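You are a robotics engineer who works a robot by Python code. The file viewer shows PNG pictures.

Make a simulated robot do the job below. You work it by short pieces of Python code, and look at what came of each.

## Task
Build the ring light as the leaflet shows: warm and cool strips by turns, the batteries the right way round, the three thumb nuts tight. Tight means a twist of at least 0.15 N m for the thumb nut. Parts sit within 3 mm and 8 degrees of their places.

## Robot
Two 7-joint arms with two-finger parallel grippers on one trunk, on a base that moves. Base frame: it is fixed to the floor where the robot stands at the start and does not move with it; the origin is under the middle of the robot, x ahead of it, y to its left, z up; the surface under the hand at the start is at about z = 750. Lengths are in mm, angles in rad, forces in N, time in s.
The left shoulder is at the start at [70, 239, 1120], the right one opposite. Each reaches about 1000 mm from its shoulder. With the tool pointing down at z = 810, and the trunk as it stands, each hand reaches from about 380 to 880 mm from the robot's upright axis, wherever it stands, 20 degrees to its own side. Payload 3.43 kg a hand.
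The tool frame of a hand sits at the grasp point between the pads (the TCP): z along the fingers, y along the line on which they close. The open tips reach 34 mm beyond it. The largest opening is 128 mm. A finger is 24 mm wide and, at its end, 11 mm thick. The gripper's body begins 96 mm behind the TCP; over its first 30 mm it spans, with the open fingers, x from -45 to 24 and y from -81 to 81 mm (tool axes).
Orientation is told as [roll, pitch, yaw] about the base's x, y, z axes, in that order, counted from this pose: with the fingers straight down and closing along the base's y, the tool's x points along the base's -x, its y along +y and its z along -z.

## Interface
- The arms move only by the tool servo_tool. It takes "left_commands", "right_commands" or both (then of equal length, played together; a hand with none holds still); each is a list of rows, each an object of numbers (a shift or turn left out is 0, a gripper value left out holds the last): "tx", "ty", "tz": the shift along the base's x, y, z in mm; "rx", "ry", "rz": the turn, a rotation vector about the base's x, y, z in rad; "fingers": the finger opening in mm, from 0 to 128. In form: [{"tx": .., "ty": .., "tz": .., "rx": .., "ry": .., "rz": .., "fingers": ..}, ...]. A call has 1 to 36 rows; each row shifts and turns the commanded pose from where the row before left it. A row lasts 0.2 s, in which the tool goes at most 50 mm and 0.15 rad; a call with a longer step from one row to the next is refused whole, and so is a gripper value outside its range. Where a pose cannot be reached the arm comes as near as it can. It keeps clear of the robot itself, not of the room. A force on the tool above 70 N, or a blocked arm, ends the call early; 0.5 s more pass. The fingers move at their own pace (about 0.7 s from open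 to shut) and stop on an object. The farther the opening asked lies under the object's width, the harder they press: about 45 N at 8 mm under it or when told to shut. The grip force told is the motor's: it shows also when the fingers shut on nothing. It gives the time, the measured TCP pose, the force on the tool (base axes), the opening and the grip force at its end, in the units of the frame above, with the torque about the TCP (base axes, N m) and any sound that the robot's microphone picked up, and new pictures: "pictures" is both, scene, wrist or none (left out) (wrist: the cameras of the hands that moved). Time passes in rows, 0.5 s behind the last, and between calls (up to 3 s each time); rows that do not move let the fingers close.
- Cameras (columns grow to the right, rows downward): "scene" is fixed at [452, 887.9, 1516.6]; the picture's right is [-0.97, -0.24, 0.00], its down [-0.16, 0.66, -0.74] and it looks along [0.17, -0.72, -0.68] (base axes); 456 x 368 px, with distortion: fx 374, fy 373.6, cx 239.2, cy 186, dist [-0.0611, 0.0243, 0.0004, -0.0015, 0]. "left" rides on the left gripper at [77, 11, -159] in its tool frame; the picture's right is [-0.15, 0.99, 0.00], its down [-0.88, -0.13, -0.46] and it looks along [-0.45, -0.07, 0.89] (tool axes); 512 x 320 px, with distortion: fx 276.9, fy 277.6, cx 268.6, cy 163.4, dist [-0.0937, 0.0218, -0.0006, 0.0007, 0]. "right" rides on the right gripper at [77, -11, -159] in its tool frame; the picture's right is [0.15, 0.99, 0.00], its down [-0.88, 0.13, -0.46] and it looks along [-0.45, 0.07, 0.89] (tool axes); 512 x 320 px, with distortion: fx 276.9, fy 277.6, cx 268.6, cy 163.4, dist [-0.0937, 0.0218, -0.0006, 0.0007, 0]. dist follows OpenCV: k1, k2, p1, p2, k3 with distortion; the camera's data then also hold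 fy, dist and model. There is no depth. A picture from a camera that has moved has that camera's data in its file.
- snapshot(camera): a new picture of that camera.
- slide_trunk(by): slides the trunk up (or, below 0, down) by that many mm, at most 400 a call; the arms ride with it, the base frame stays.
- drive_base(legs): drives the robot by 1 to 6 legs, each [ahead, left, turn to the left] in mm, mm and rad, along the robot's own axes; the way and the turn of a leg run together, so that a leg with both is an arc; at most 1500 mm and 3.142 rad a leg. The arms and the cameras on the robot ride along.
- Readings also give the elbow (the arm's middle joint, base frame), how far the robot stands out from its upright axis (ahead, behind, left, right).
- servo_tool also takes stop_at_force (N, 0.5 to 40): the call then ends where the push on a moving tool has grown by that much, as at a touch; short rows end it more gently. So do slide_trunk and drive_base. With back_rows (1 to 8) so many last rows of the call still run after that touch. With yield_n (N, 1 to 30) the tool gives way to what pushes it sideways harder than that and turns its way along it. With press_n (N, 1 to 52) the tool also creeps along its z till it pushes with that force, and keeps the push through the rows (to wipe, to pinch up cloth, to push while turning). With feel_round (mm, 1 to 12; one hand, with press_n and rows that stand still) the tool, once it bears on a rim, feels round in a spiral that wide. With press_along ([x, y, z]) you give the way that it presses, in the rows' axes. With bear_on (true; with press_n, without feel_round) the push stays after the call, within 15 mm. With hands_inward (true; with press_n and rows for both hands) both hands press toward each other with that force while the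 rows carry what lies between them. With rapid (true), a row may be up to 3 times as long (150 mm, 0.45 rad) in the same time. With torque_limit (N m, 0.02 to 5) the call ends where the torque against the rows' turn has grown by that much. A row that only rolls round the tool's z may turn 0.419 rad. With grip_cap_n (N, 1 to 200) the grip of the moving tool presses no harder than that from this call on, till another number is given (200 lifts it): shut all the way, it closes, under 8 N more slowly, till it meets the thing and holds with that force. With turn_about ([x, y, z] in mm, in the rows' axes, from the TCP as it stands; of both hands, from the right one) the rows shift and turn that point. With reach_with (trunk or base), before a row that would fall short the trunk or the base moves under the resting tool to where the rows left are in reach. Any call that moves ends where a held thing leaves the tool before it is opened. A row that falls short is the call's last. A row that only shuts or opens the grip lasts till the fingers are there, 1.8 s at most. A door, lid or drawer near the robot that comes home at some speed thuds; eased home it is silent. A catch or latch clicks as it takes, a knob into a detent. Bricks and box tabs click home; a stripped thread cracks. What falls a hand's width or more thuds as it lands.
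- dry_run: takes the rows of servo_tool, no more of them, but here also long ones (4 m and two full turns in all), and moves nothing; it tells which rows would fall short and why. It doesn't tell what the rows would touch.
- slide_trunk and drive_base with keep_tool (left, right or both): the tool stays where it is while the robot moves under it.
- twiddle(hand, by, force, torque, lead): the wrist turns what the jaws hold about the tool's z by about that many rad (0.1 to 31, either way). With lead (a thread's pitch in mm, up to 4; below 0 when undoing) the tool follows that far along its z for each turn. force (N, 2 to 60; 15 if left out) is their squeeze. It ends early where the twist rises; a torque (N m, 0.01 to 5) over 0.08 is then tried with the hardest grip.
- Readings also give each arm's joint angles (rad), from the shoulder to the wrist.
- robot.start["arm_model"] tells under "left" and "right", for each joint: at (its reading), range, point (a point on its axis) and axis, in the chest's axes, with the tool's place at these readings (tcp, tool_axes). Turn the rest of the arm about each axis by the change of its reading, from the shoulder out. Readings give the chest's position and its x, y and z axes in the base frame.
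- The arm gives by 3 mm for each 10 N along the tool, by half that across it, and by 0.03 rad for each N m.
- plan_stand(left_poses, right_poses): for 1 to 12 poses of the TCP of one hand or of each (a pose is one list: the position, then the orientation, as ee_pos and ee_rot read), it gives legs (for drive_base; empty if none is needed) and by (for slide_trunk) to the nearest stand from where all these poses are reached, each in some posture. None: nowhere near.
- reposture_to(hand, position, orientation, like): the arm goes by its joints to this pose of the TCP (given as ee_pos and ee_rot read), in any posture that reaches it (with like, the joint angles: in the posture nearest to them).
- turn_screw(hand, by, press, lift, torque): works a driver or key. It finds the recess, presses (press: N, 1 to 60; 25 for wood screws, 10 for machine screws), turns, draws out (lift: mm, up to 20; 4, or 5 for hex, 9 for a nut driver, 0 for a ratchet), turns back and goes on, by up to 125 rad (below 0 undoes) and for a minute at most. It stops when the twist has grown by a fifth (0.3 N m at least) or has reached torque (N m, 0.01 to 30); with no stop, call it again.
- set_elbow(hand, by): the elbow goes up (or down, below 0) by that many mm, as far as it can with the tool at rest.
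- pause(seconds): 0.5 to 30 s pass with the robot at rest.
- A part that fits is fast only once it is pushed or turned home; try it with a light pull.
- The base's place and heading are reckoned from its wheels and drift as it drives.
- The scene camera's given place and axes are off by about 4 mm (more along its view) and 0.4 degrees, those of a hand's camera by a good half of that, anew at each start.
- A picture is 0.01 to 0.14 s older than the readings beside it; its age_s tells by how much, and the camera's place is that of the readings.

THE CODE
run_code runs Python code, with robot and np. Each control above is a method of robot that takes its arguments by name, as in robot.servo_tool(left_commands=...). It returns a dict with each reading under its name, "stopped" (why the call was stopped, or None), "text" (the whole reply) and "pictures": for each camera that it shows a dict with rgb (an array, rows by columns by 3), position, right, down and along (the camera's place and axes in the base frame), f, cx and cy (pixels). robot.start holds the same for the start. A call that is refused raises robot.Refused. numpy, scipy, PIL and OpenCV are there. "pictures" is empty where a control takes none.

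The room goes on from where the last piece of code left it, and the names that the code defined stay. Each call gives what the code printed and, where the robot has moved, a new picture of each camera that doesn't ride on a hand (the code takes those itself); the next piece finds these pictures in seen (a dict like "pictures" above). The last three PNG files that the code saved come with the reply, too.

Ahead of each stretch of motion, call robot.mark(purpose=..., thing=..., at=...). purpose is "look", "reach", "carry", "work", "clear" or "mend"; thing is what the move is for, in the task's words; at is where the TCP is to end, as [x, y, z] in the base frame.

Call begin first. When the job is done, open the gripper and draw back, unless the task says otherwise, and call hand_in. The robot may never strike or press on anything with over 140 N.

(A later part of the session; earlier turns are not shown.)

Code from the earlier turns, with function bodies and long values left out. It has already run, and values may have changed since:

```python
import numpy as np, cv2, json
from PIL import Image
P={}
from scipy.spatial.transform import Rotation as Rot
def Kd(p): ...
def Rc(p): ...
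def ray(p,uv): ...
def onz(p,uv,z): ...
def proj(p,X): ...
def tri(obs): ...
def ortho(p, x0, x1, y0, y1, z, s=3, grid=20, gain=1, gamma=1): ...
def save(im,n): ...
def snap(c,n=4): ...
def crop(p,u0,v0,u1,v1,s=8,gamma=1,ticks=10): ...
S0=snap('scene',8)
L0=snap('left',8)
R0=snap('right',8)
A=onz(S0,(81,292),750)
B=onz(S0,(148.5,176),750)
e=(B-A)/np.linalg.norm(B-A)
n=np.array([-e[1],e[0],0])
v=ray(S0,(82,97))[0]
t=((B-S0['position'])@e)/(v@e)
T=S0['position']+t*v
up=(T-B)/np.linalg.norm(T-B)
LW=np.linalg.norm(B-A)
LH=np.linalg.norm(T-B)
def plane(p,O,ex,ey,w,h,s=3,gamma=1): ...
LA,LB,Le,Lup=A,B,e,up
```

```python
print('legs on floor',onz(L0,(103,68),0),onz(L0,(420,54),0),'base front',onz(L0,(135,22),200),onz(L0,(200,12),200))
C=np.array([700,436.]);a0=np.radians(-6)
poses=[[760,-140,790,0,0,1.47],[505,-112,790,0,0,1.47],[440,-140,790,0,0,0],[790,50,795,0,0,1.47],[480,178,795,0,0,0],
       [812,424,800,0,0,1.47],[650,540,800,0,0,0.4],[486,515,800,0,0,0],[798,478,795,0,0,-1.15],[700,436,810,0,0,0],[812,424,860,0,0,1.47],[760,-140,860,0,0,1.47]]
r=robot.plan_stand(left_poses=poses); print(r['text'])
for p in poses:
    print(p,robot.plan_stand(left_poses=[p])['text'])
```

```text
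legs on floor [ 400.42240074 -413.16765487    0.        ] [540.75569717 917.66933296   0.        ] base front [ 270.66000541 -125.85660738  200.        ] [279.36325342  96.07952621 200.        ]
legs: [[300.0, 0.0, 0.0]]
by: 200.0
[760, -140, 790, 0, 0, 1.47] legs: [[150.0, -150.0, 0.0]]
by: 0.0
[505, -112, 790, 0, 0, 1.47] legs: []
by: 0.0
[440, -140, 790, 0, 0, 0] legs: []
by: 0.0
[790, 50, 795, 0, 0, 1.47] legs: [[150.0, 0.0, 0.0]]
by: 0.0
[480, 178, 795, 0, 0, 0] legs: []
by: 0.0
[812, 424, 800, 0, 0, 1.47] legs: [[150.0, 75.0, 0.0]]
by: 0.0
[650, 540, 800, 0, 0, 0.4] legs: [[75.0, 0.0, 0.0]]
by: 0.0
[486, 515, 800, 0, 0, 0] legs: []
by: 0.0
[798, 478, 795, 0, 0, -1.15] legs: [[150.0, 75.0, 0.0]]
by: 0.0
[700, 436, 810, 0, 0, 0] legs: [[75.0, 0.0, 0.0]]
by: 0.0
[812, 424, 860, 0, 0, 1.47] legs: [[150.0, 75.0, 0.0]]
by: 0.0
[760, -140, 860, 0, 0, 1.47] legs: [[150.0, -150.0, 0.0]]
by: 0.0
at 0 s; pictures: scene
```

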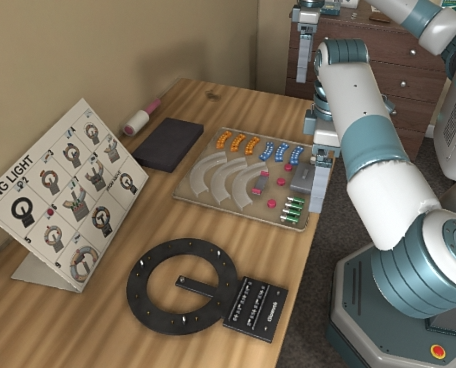

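```python
from scipy.optimize import least_squares
AM=robot.start['arm_model']
R_down=np.diag([-1.,1,-1])
def Rtool(rpy): return Rot.from_euler('xyz',rpy).as_matrix()@R_down
def fk(h,q,full=False):
    m=AM[h]; R=np.eye(3); t=np.zeros(3); pts=[]
    for i in range(7):
        a=np.array(m['axis'][i]); a/=np.linalg.norm(a); p=np.array(m['point'][i])
        pts.append(R@p+t)
        Ri=Rot.from_rotvec(a*(q[i]-m['at'][i])).as_matrix()
        t=t+R@(p-Ri@p); R=R@Ri
    T=np.array(m['tool_axes']).T
    return (R@np.array(m['tcp'])+t,R@T)+((pts,) if full else ())
def ik(h,pos,R,chest,q0,w=0.02,cyaw=0):
    rg=np.array(AM[h]['range']); Rz=Rot.from_euler('z',cyaw).as_matrix()
    tp=Rz.T@(np.array(pos)-chest); Rt=Rz.T@R
    def f(q):
        p,Rq=fk(h,q); return np.r_[(p-tp)/10,Rot.from_matrix(Rq@Rt.T).as_rotvec()*30,w*(q-q0)]
    s=least_squares(f,np.clip(q0,rg[:,0]+.01,rg[:,1]-.01),bounds=(rg[:,0],rg[:,1]))
    return s.x,np.linalg.norm(s.fun[:3])*10
qL=np.array(AM['left']['at'])
test={'warm3':[760,-140,790,0,0,1.47],'warm3up':[760,-140,860,0,0,1.47],'cool1':[505,-112,790,0,0,1.47],'knob':[437,-140,790,0,0,0],'diff3':[790,50,795,0,0,1.47],'bat':[480,178,795,0,0,0],
 'top':[812,424,800,0,0,1.47],'tl':[798,478,795,0,0,1.99],'left':[712,545,795,0,0,0],'kn2':[486,515,800,0,0,0]}
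for dx,dy,dz in [(0,0,0),(80,0,0),(120,0,0),(120,-40,0),(120,-40,-80),(150,-40,0)]:
    print(dx,dy,dz)
    for k,p in test.items():
        q,e=ik('left',p[:3],Rtool(p[3:]),np.array([4.6+dx,.6+dy,1120+dz]),qL)
        print('   ',k,np.round(q,2),round(e,1))
```

```text
0 0 0
    warm3 [ 1.43 -0.4  -1.57  0.22 -1.65  1.42 -1.05] 15.5
    warm3up [ 1.53 -0.4  -1.57  0.23 -1.59  1.51 -1.04] 12.2
    cool1 [ 1.34  0.04 -1.55  1.67 -1.8   1.6  -0.05] 0.0
    knob [ 1.39 -0.03 -1.64  1.78 -1.76  1.54 -1.32] 0.0
    diff3 [ 1.46  0.01 -1.65  0.62 -1.57  1.44 -1.07] 0.0
    bat [ 1.37  0.75 -1.59  2.17 -1.78  1.52 -1.71] 0.0
    top [ 1.46  0.32 -1.61  0.17 -1.52  1.45 -1.82] 0.7
    tl [ 1.44  0.39 -1.55  0.17 -1.56  1.45 -1.37] 2.0
    left [ 1.45  0.87 -1.62  0.98 -1.57  1.4  -3.  ] 6.4
    kn2 [ 1.43  1.37 -1.65  1.89 -1.66  1.38 -2.61] 0.0
80 0 0
    warm3 [ 1.45 -0.18 -1.65  0.86 -1.62  1.45 -0.63] 0.0
    warm3up [ 1.55 -0.16 -1.63  0.9  -1.54  1.52 -0.61] 0.0
    cool1 [ 1.27  0.03 -1.53  1.89 -1.85  1.69  0.16] 0.0
    knob [ 1.34 -0.08 -1.65  1.97 -1.8   1.6  -1.09] 0.0
    diff3 [ 1.44  0.23 -1.6   1.19 -1.66  1.47 -0.71] 0.0
    bat [ 1.31  0.78 -1.58  2.41 -1.84  1.58 -1.51] 0.0
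    top [ 1.45  0.74 -1.59  1.08 -1.6   1.44 -1.33] 0.0
    tl [ 1.44  0.81 -1.59  1.05 -1.59  1.43 -0.91] 0.0
    left [ 1.43  1.07 -1.6   1.33 -1.6   1.41 -2.88] 0.0
    kn2 [ 1.44  1.54 -1.7   2.11 -1.7   1.36 -2.57] 0.0
120 0 0
    warm3 [ 1.44 -0.11 -1.63  1.08 -1.66  1.47 -0.47] 0.0
    warm3up [ 1.55 -0.1  -1.62  1.12 -1.57  1.52 -0.45] 0.0
    cool1 [ 1.23  0.01 -1.53  1.98 -1.87  1.74  0.26] 0.0
    knob [ 1.31 -0.12 -1.66  2.04 -1.82  1.64 -0.98] 0.0
    diff3 [ 1.43  0.29 -1.58  1.38 -1.69  1.49 -0.58] 0.0
    bat [ 1.31  0.77 -1.62  2.51 -1.86  1.58 -1.4 ] 1.1
    top [ 1.44  0.84 -1.58  1.28 -1.62  1.44 -1.23] 0.0
    tl [ 1.43  0.92 -1.58  1.26 -1.61  1.43 -0.81] 0.0
    left [ 1.42  1.16 -1.61  1.48 -1.61  1.39 -2.82] 0.0
    kn2 [ 1.46  1.63 -1.73  2.2  -1.73  1.35 -2.56] 0.0
120 -40 0
    warm3 [ 1.43 -0.01 -1.61  1.2  -1.69  1.48 -0.45] 0.0
    warm3up [ 1.54  0.   -1.6   1.24 -1.58  1.53 -0.44] 0.0
    cool1 [ 1.21  0.1  -1.51  2.07 -1.87  1.76  0.26] 0.0
    knob [ 1.29 -0.03 -1.64  2.15 -1.84  1.66 -0.97] 0.0
    diff3 [ 1.42  0.38 -1.57  1.43 -1.7   1.49 -0.62] 0.0
    bat [ 1.38  0.9  -1.71  2.51 -1.86  1.5  -1.51] 4.5
    top [ 1.44  0.88 -1.59  1.22 -1.61  1.44 -1.32] 0.0
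    tl [ 1.43  0.94 -1.59  1.18 -1.6   1.42 -0.91] 0.0
    left [ 1.42  1.18 -1.61  1.39 -1.59  1.39 -2.93] 0.0
    kn2 [ 1.47  1.67 -1.74  2.11 -1.7   1.34 -2.69] 0.0
120 -40 -80
    warm3 [ 1.56  0.   -1.6   1.24 -1.57  1.54 -0.43] 0.0
    warm3up [ 1.68 -0.   -1.59  1.23 -1.46  1.59 -0.44] 0.0
    cool1 [ 1.48  0.09 -1.54  2.11 -1.63  1.64  0.34] 0.0
    knob [ 1.5  -0.05 -1.57  2.18 -1.62  1.61 -0.92] 0.0
    diff3 [ 1.55  0.38 -1.57  1.45 -1.59  1.56 -0.6 ] 0.0
    bat [ 1.7   0.89 -1.77  2.51 -1.57  1.44 -1.53] 12.7
    top [ 1.56  0.89 -1.57  1.25 -1.57  1.56 -1.31] 0.0
    tl [ 1.55  0.96 -1.57  1.21 -1.57  1.55 -0.9 ] 0.0
    left [ 1.54  1.2  -1.57  1.42 -1.58  1.55 -2.92] 0.0
    kn2 [ 1.59  1.7  -1.61  2.14 -1.58  1.56 -2.7 ] 0.0
150 -40 0
    warm3 [ 1.41  0.02 -1.6   1.33 -1.71  1.5  -0.36] 0.0
    warm3up [ 1.54  0.03 -1.59  1.36 -1.6   1.54 -0.34] 0.0
    cool1 [ 1.18  0.08 -1.51  2.14 -1.89  1.8   0.34] 0.0
    knob [ 1.27 -0.07 -1.65  2.2  -1.85  1.7  -0.88] 0.0
    diff3 [ 1.4   0.41 -1.56  1.55 -1.72  1.51 -0.53] 0.0
    bat [ 1.41  0.89 -1.76  2.51 -1.83  1.47 -1.49] 22.6
    top [ 1.43  0.95 -1.58  1.36 -1.62  1.43 -1.26] 0.0
    tl [ 1.42  1.02 -1.58  1.32 -1.61  1.42 -0.85] 0.0
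    left [ 1.42  1.25 -1.62  1.5  -1.6   1.38 -2.89] 0.0
    kn2 [ 1.48  1.74 -1.76  2.17 -1.72  1.34 -2.7 ] 0.0
at 0 s; pictures: none, as the robot has not moved
```

```python
st=dict(robot.start)
def upd(r):
    global st
    for k,v in r.items():
        if k!='pictures': st[k]=v
    return r
def pose(h='left'): return np.array(st[h+'_ee_pos'],float),Rtool(st[h+'_ee_rot'])
# camera in tool frame
p0,Rt0=pose('left')
camT=Rt0.T@(L0['position']-p0); camR=Rt0.T@Rc(L0); print(camT,camR)
def simcam(pos,R):
    p=dict(L0); Rw=R@camR; p['position']=pos+R@camT; p['right'],p['down'],p['along']=Rw.T; return p
tex=plane(S0,LA+Lup*LH,Le,-Lup,LW,LH,2)
mask=np.zeros((320,512),np.uint8)
cv2.fillPoly(mask,[np.array([[167,134],[180,133],[187,160],[140,243],[215,226],[405,209],[356,140],[356,107],[371,106],[387,126],[407,126],[495,196],[512,196],[512,320],[0,320],[10,292],[50,248],[135,163],[150,158]],np.int32)],1)
def simview(pos,rpy):
    p=simcam(np.array(pos,float),Rtool(rpy)); O=LA+Lup*LH
    a,b=np.meshgrid(np.arange(tex.shape[1])/2,np.arange(tex.shape[0])/2)
    u=proj(p,O+a[...,None]*Le-b[...,None]*Lup).astype(np.float32)
    m=cv2.remap(mask,u[...,0],u[...,1],cv2.INTER_NEAREST,borderValue=1)
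    print(pos,'cam',p['position'].round(),'mm/px',(0.5/np.linalg.norm(u[400,423]-u[400,424])).round(2))
    return tex*(1-.7*m[...,None])
ims=[simview([880,290,985],[0,-.77,0]),simview([900,270,980],[0,-.80,0]),simview([900,290,960],[0,-.85,0.1]),simview([900,240,960],[0,-.8,0.12])]
save(np.vstack([np.hstack(ims[:2]),np.hstack(ims[2:])]),'a')
```

```text
[  75.88756205   12.31658758 -159.31239624] [[-1.45776567e-01 -8.81411302e-01 -4.49292009e-01]
 [ 9.89317535e-01 -1.29836089e-01 -6.62827677e-02]
 [ 8.80632379e-05 -4.54154937e-01  8.90922716e-01]]
[880, 290, 985] cam [ 715.  302. 1047.] mm/px 1.16
[900, 270, 980] cam [ 733.  282. 1037.] mm/px 1.07
[900, 290, 960] cam [ 730.  285. 1008.] mm/px 1.04
[900, 240, 960] cam [ 733.  232. 1017.] mm/px 1.09
at 0 s; pictures: a.png
```

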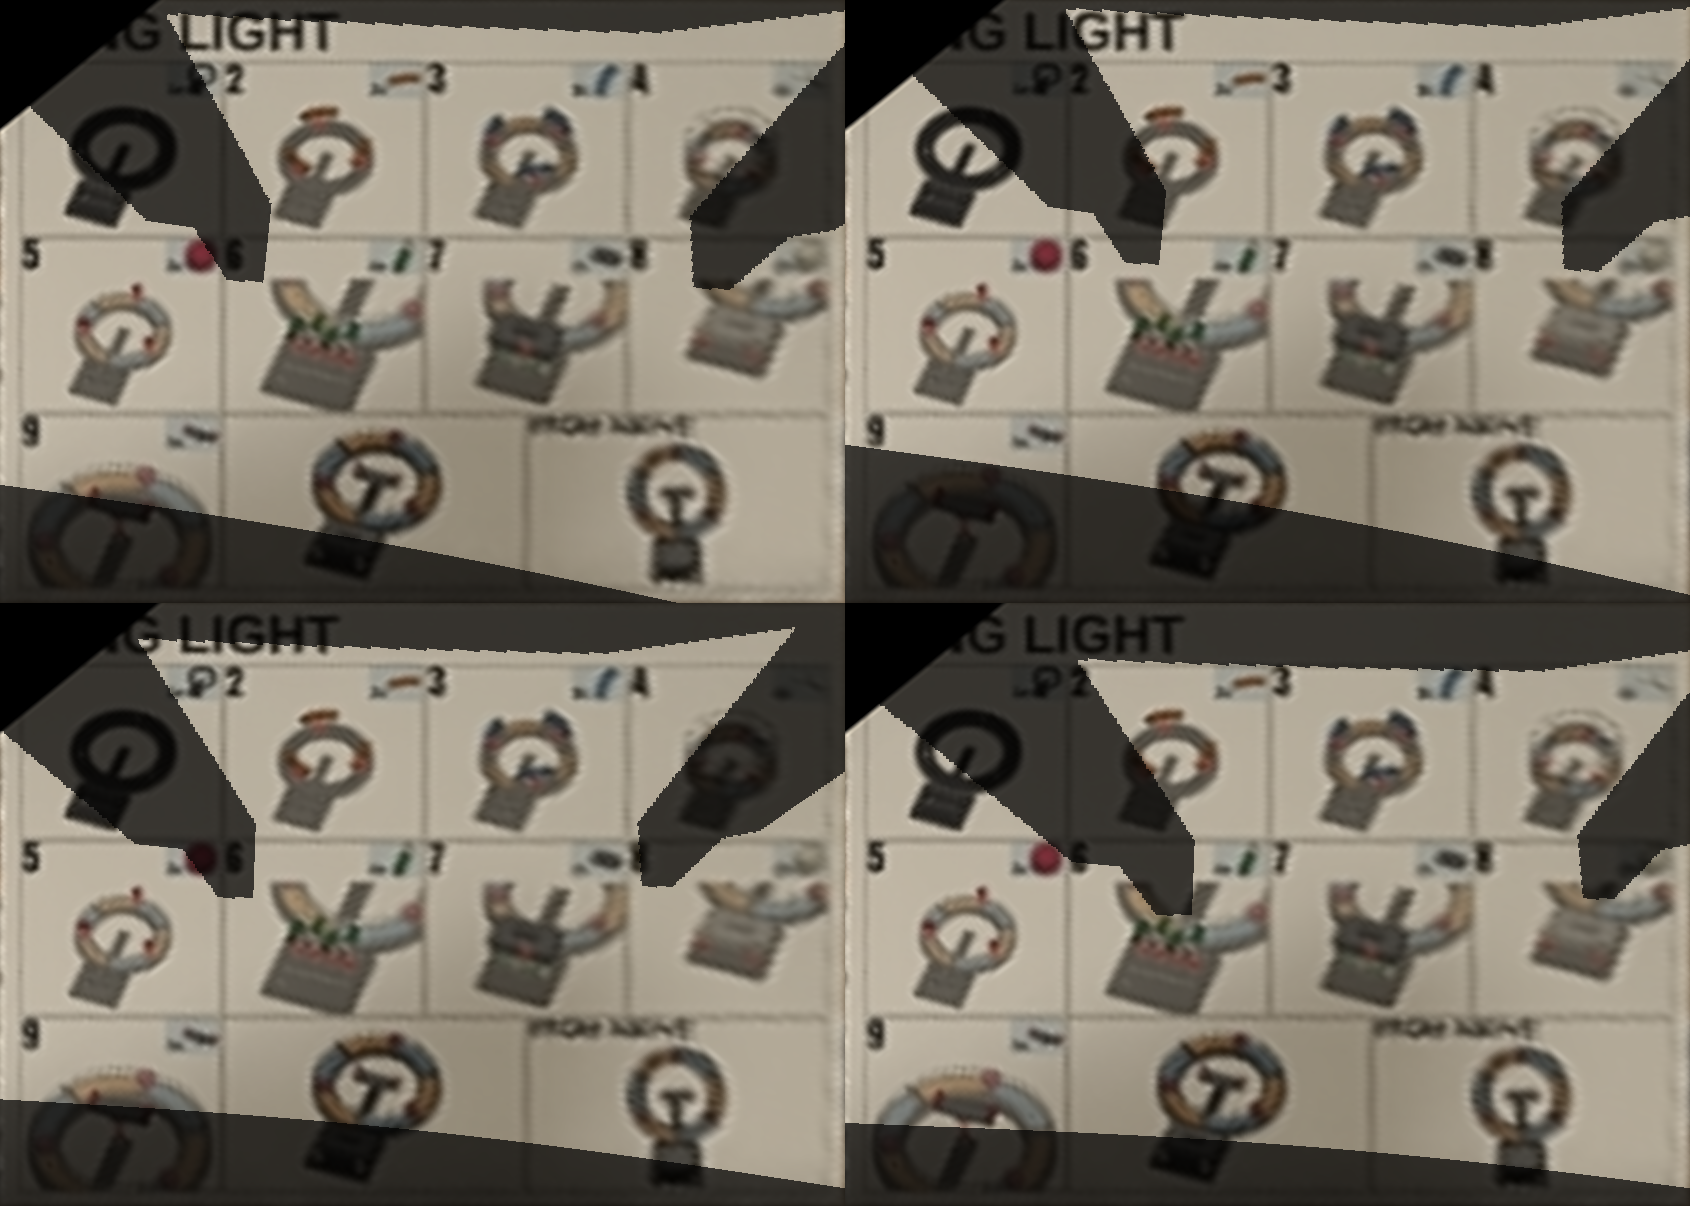

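```python
r=robot.snapshot(camera='left'); print(r['text'], r.keys())
ims=[simview([905,290,925],[0,-.78,0.14]),simview([915,290,915],[0,-.78,0.14]),simview([925,290,910],[0,-.75,0.14]),simview([900,280,930],[0,-.76,0.14])]
save(np.vstack([np.hstack(ims[:2]),np.hstack(ims[2:])]),'a')
from scipy.spatial.transform import Slerp
from scipy.ndimage import uniform_filter1d
def path(wps,h='left',v=42,w=0.14,blend=3,start=None,f0=None):
    """wps: list of (pos,R or None,fingers or None). Smooth rows through them."""
    p,R=start if start is not None else pose(h)
    f=f0 if f0 is not None else fing[h]
    Ps=[p];Rs=[R];Fs=[f];T=[0.]
    for wp in wps:
        q=np.array(wp[0],float);Rq=wp[1] if wp[1] is not None else Rs[-1];fq=wp[2] if len(wp)>2 and wp[2] is not None else Fs[-1]
        vv=wp[3] if len(wp)>3 else v
        d=max(np.linalg.norm(q-Ps[-1])/vv,Rot.from_matrix(Rq@Rs[-1].T).magnitude()/w,0.3)
        Ps.append(q);Rs.append(Rq);Fs.append(fq);T.append(T[-1]+d)
    T=np.array(T);Ps=np.array(Ps)
    k=20; pad=int(blend*k/2)+1
    tt=np.clip(np.arange(-pad,int(np.ceil(T[-1]*k))+pad+1)/k,0,T[-1])
    X=np.stack([np.interp(tt,T,Ps[:,i]) for i in range(3)],1)
    Q=Slerp(T,Rot.from_matrix(Rs))(tt).as_quat()
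    for i in range(1,len(Q)):
        if Q[i]@Q[i-1]<0:Q[i]*=-1
    F=np.interp(tt,T,Fs); m=max(int(blend*k),1)
    X=uniform_filter1d(X,m,axis=0,mode='nearest');Q=uniform_filter1d(Q,m,axis=0,mode='nearest')
    n=int(np.ceil((len(tt)-1)/k)); idx=np.round(np.linspace(0,len(tt)-1,n+1)).astype(int)
    X=X[idx];RR=Rot.from_quat(Q[idx]);F=F[idx];rows=[]
    last=F[0]
    for i in range(n):
        d=X[i+1]-X[i];rv=(RR[i+1]*RR[i].inv()).as_rotvec()
        row=dict(tx=d[0],ty=d[1],tz=d[2],rx=rv[0],ry=rv[1],rz=rv[2])
        if abs(F[i+1]-last)>=4 and abs(F[i+1]-F[-1])>=4 or (F[i+1]==F[-1] and last!=F[-1]): row['fingers']=F[i+1]; last=F[i+1]
        rows.append({a:float(b) for a,b in row.items()})
    return rows
fing={'left':128.,'right':128.}
def show(r,h='left'):
    print('t',r.get('time'),'stop',r['stopped'],'| pos',r[h+'_ee_pos'],'rot',r[h+'_ee_rot'],'F',r[h+'_force'],'M',r[h+'_moment'],'w',r[h+'_grip_width'],'g',r[h+'_grasp_force'])
    known=('time','left_','right_','trunk travel','robot x','stands out','chest ')
    for l in r['text'].split('\n'):
        if not l.startswith(known) and l.strip(): print('   >>',l)
def run(rows,h='left',**kw):
    for i in range(0,len(rows),36):
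        r=upd(robot.servo_tool(**{h+'_commands':rows[i:i+36]},**kw))
        for row in rows[i:i+36]:
            if 'fingers' in row: fing[h]=row['fingers']
        if r['stopped']: break
    show(r,h); return r
def go(wps,h='left',v=42,blend=2,**kw): return run(path(wps,h,v=v,blend=blend),h,**kw)
q,e=ik('left',[910,290,920],Rtool([0,-.78,.14]),np.array([90,.6,1120]),qL);print(q.round(2),e)
```

```text
taken dict_keys(['stopped', 'text', 'taken', 'pictures'])
[905, 290, 925] cam [739. 279. 985.] mm/px 1.01
[915, 290, 915] cam [749. 279. 975.] mm/px 0.96
[925, 290, 910] cam [761. 279. 975.] mm/px 0.93
[900, 280, 930] cam [735. 269. 993.] mm/px 1.04
[ 1.52  0.72 -1.59  1.57 -2.31  1.13 -1.97] 0.00018982995833225443
at 0 s; pictures: a.png
```

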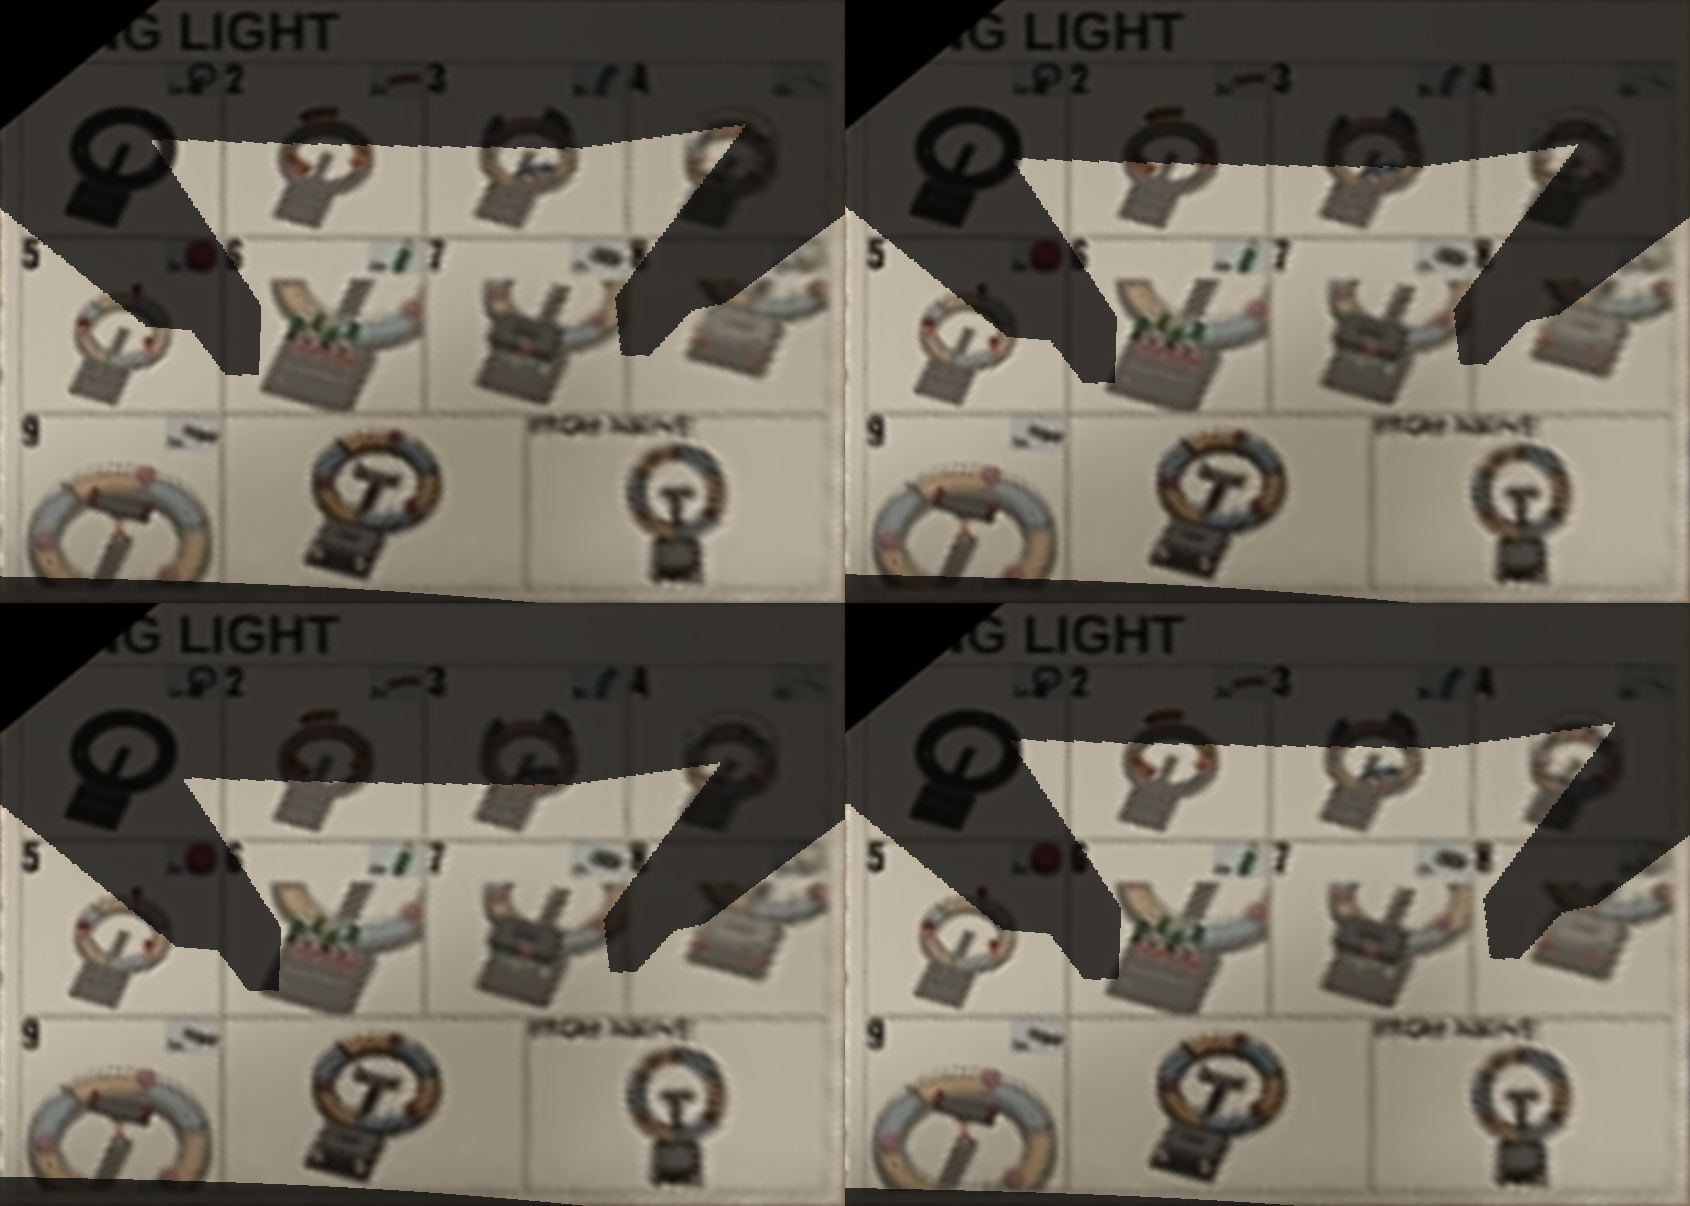

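```python
robot.mark(purpose='reach',thing='ring light and its parts',at=[513,298,1033])
r=upd(robot.drive_base(legs=[[85,0,0]])); show(r); print(r['robot x, y, heading'],r['right_ee_pos'])
L1=snap('left');R1=snap('right')
robot.mark(purpose='look',thing='leaflet',at=[912,285,928])
a=path([([912,285,928],Rtool([0,-.79,.14]))],'left',blend=3)
b=path([([540,-440,1060],None)],'right',blend=3,v=35)
n=max(len(a),len(b)); a+= [{}]*(n-len(a)); b+=[{}]*(n-len(b))
print(robot.dry_run(left_commands=a,right_commands=b)['text'])
r=upd(robot.servo_tool(left_commands=a,right_commands=b)); show(r); show(r,'right')
L2=snap('left',8)
save(plane(L2,LA+Lup*LH,Le,-Lup,LW,LH,3.6),'a')
save(crop(L2,0,0,512,320,3,ticks=0)[::-1,::-1],'b')
```

```text
t 1.9 stop None | pos [510.2, 297.8, 1032.6] rot [0.0, 0.002, 0.0] F [-0.4, -0.9, -0.5] M [0.01, -0.04, -0.01] w 128.0 g 0.0
[84.2, -2.3, -0.003] [592.5, -110.8, 1092.2]
every row is in reach
t 5.6 stop None | pos [913.2, 284.5, 929.5] rot [0.004, -0.792, 0.138] F [0.0, 0.5, 1.1] M [0.02, 0.01, 0.02] w 128.0 g 0.2
   >> left joints allow a turn about the tool's z of: [1.396, -5.585]
   >> right joints allow a turn about the tool's z of: [5.411, -0.698]
t 5.6 stop None | pos [541.0, -441.0, 1058.4] rot [0.0, 0.002, -0.003] F [0.5, 0.0, -0.3] M [0.01, 0.0, 0.0] w 128.0 g 0.0
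   >> left joints allow a turn about the tool's z of: [1.396, -5.585]
   >> right joints allow a turn about the tool's z of: [5.411, -0.698]
at 6 s; pictures: scene, a.png, b.png
```

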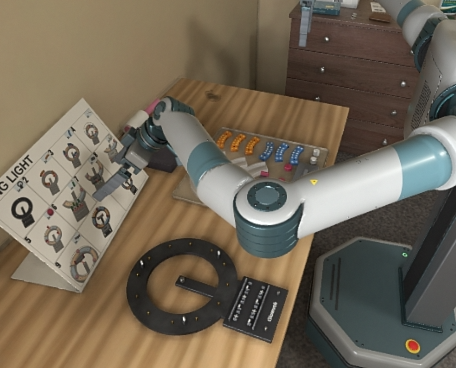

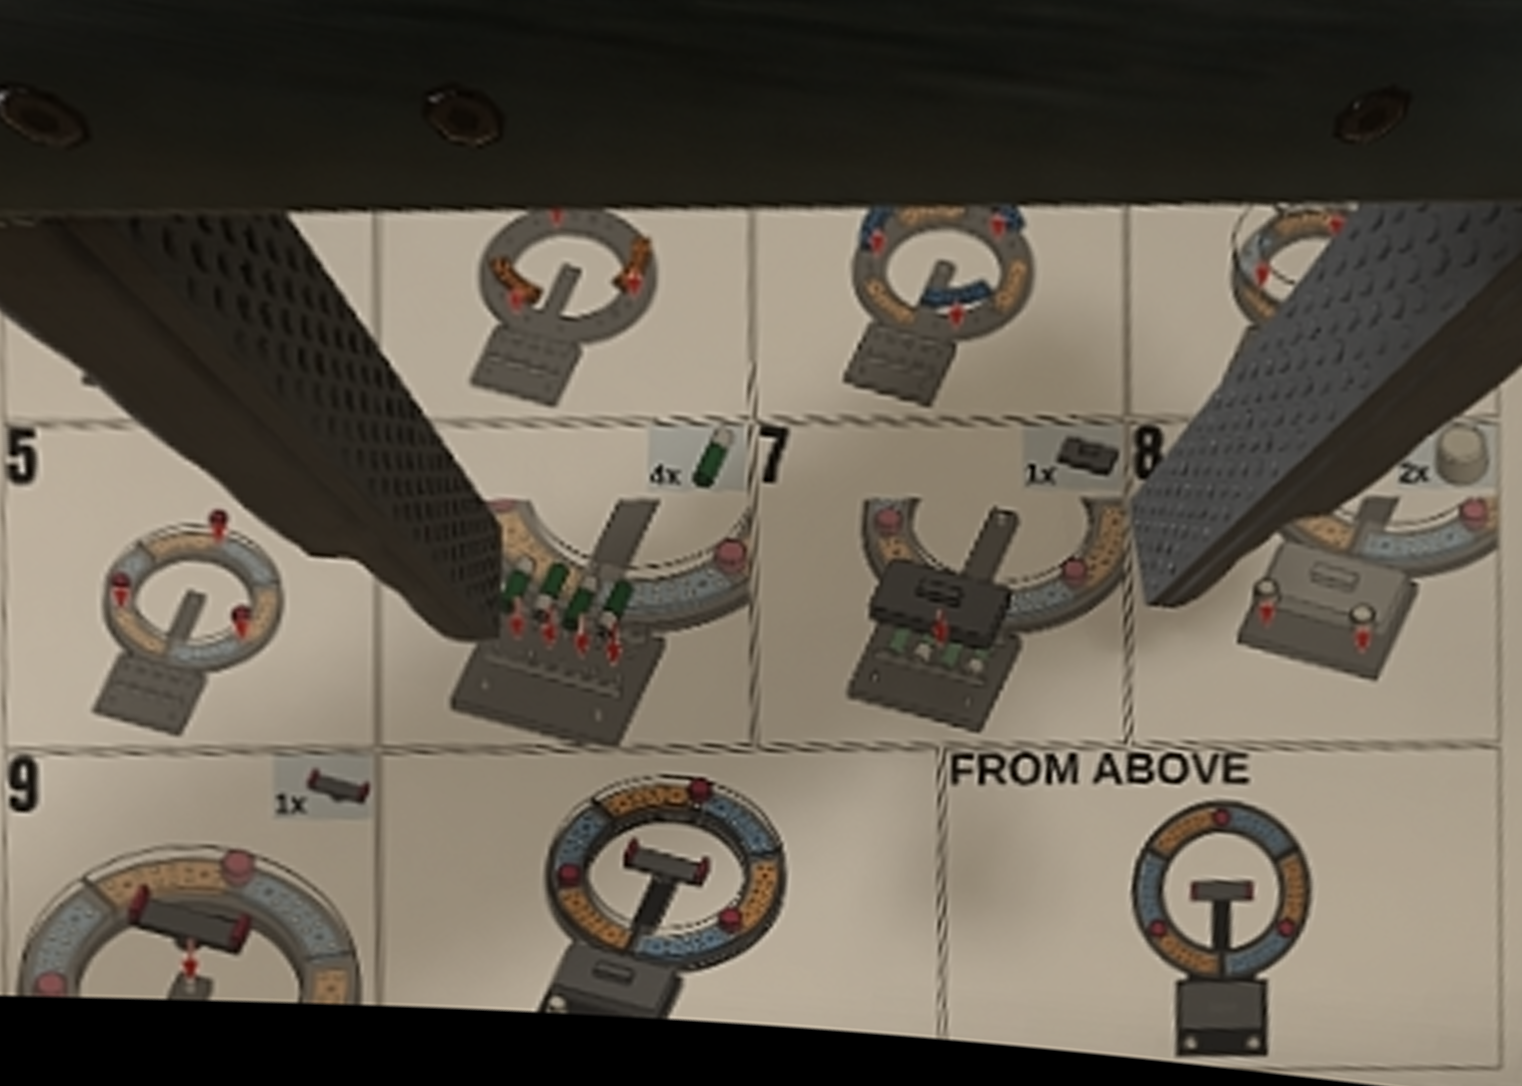

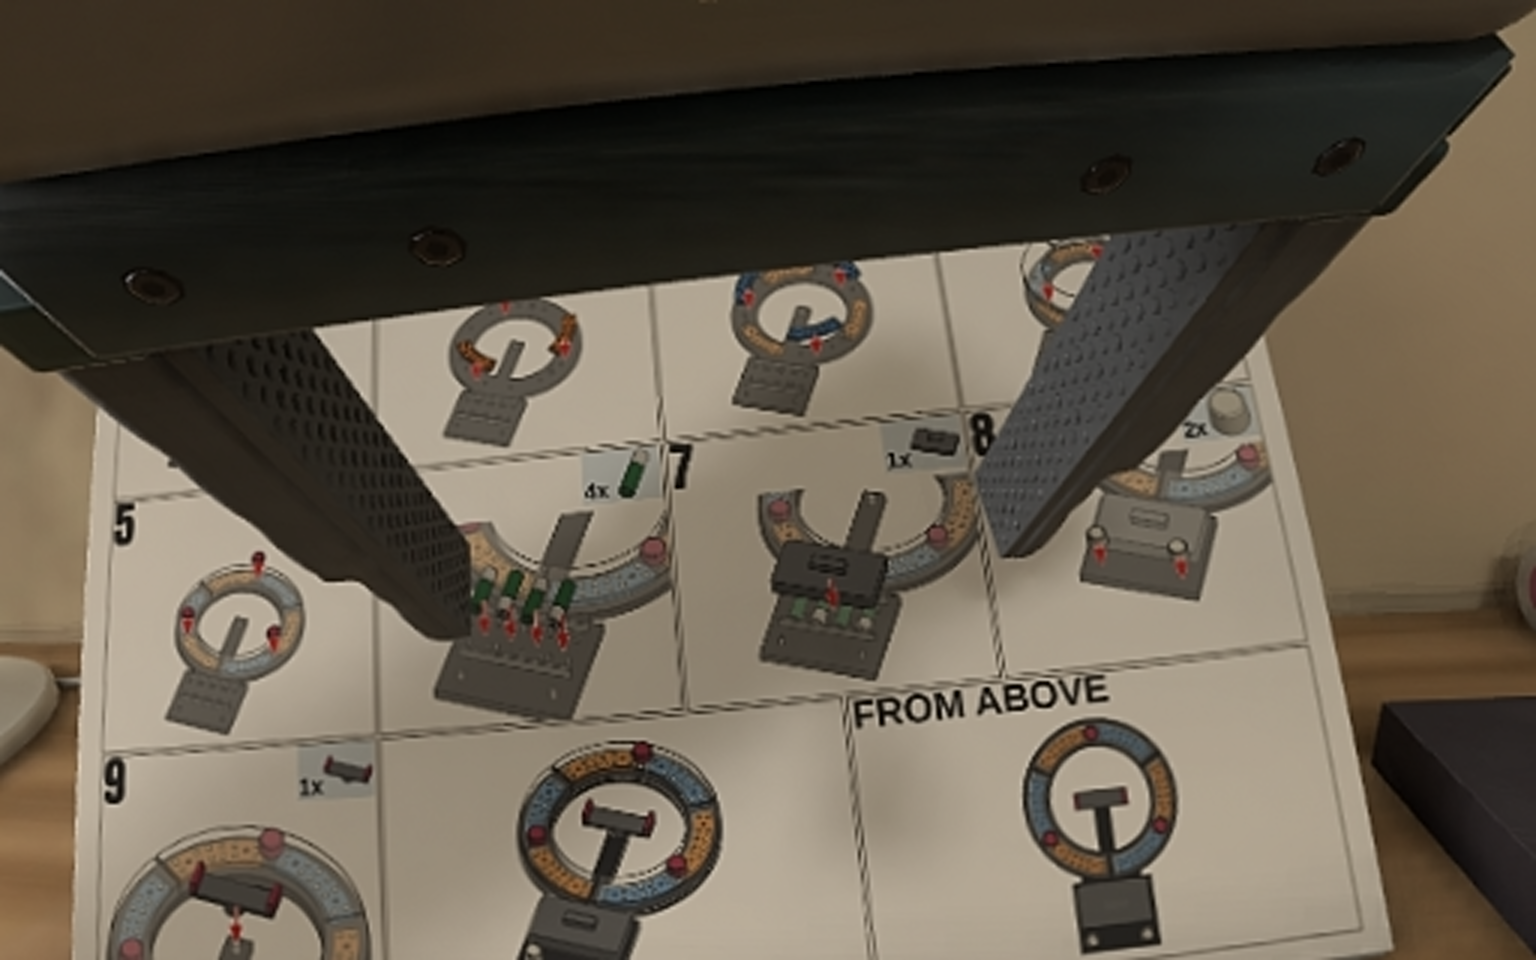

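```python
O=LA+Lup*LH
def leaf(x0,y0,x1,y1,s): return plane(L2,O+Le*x0/3.6-Lup*y0/3.6,Le,-Lup,(x1-x0)/3.6,(y1-y0)/3.6,s)*1.3
save(leaf(440,420,1130,750,8),'a')
save(np.hstack([leaf(1220,420,1500,740,10),leaf(1100,760,1380,1080,10)]),'b')
save(leaf(0,750,820,1040,6.5),'c')
```

```text
at 6 s; pictures: a.png, b.png, c.png
```

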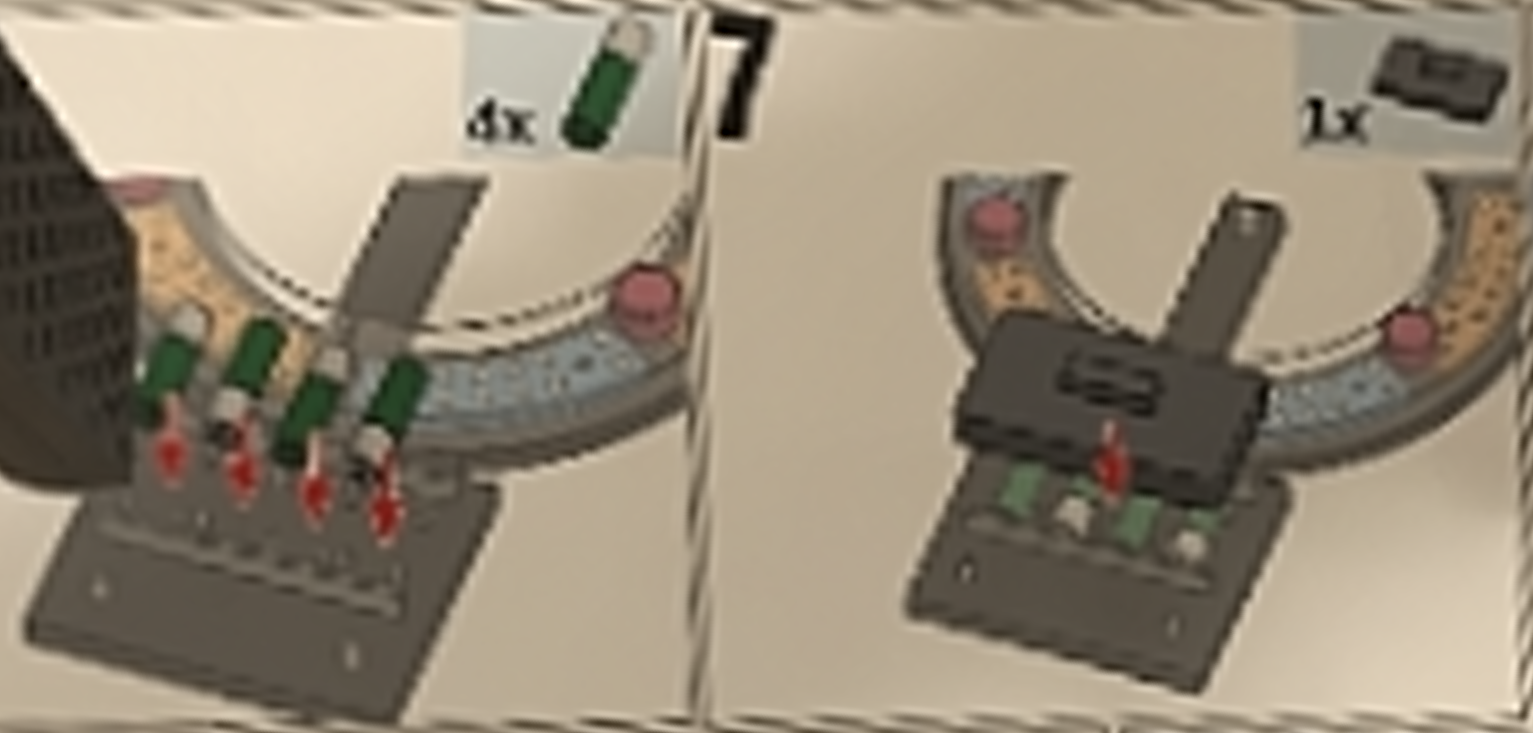

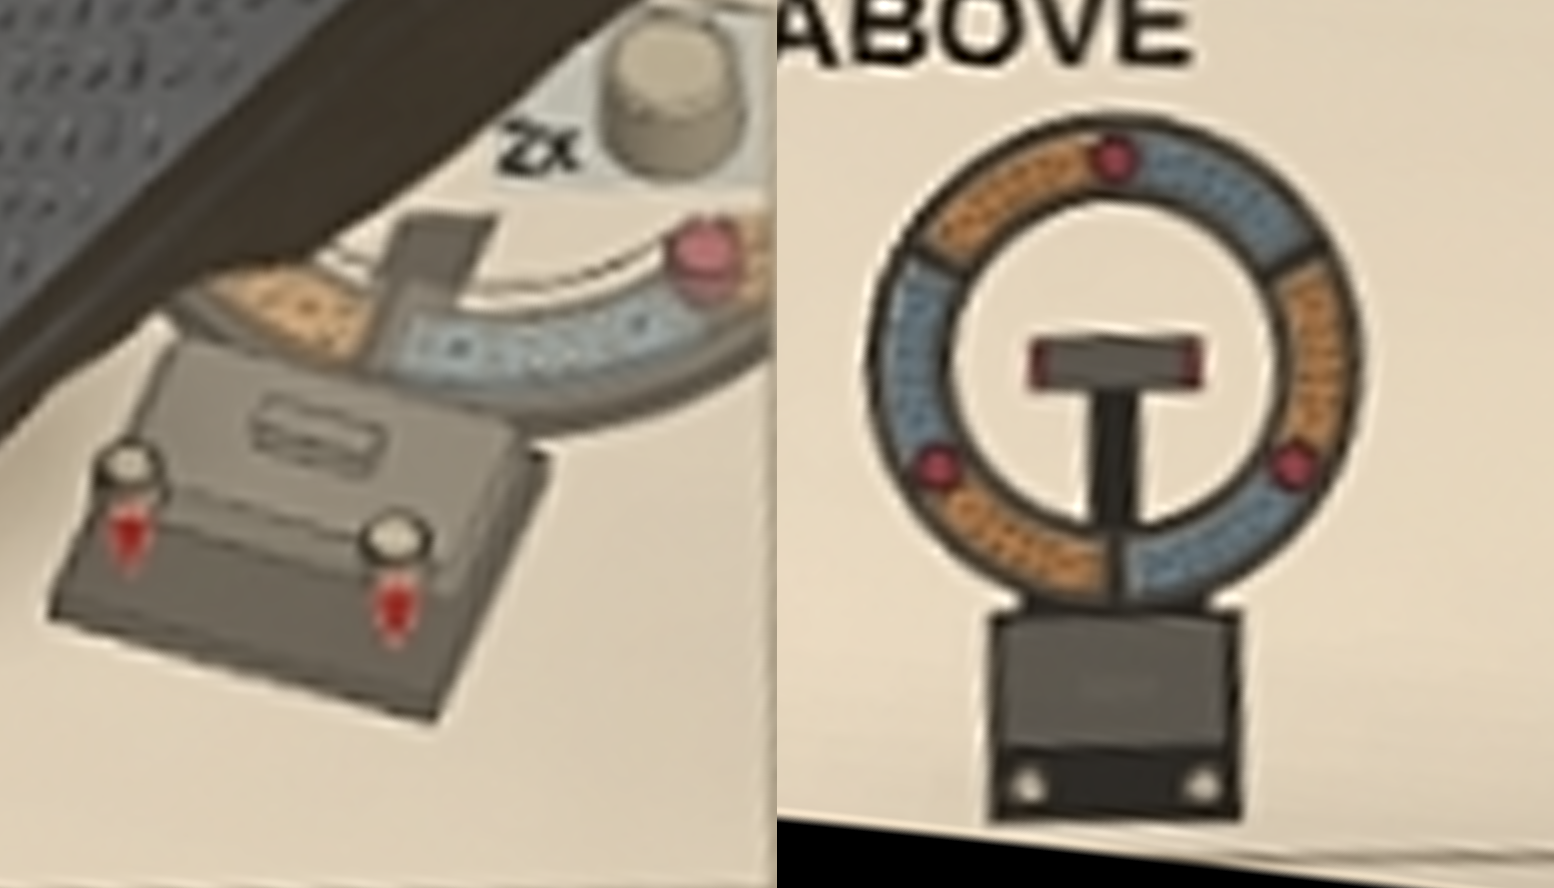

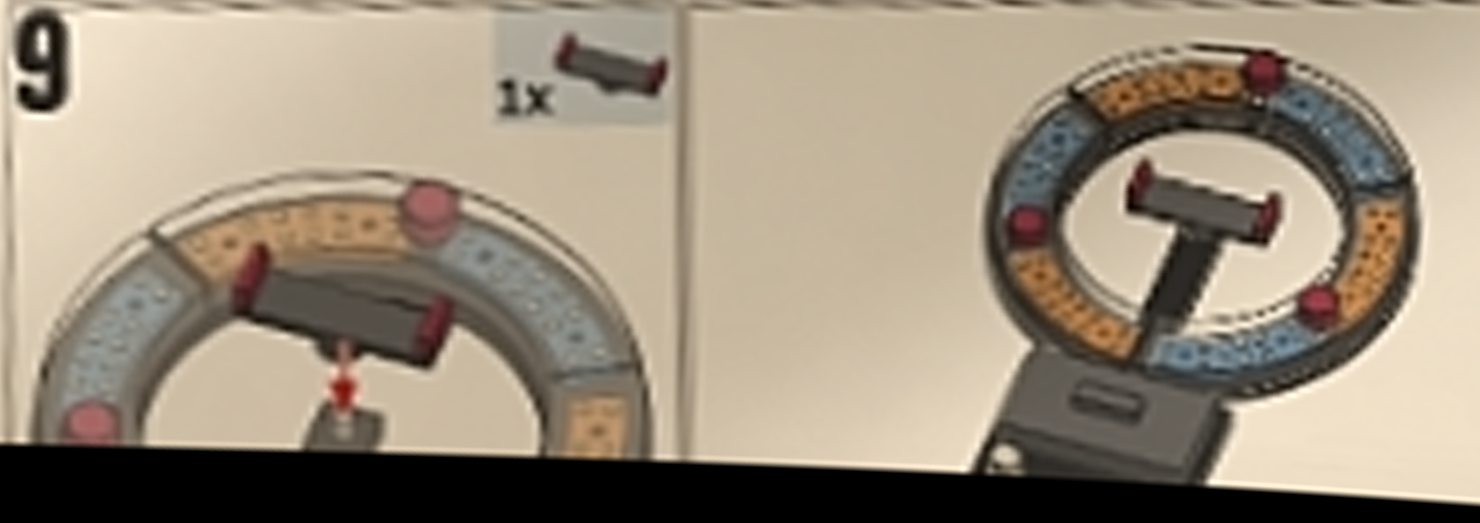

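```python
save(crop(L1,0,0,512,240,3,ticks=20),'a')
save(crop(R1,180,0,512,240,4.5 if False else 4,ticks=20),'b')
save(crop(L0,0,90,230,240,6),'c')
print(L1['position'],R1['position'])
```

```text
[ 435.9  309.5 1191.9] [ 516.2 -121.  1252.3]
at 6 s; pictures: a.png, b.png, c.png
```

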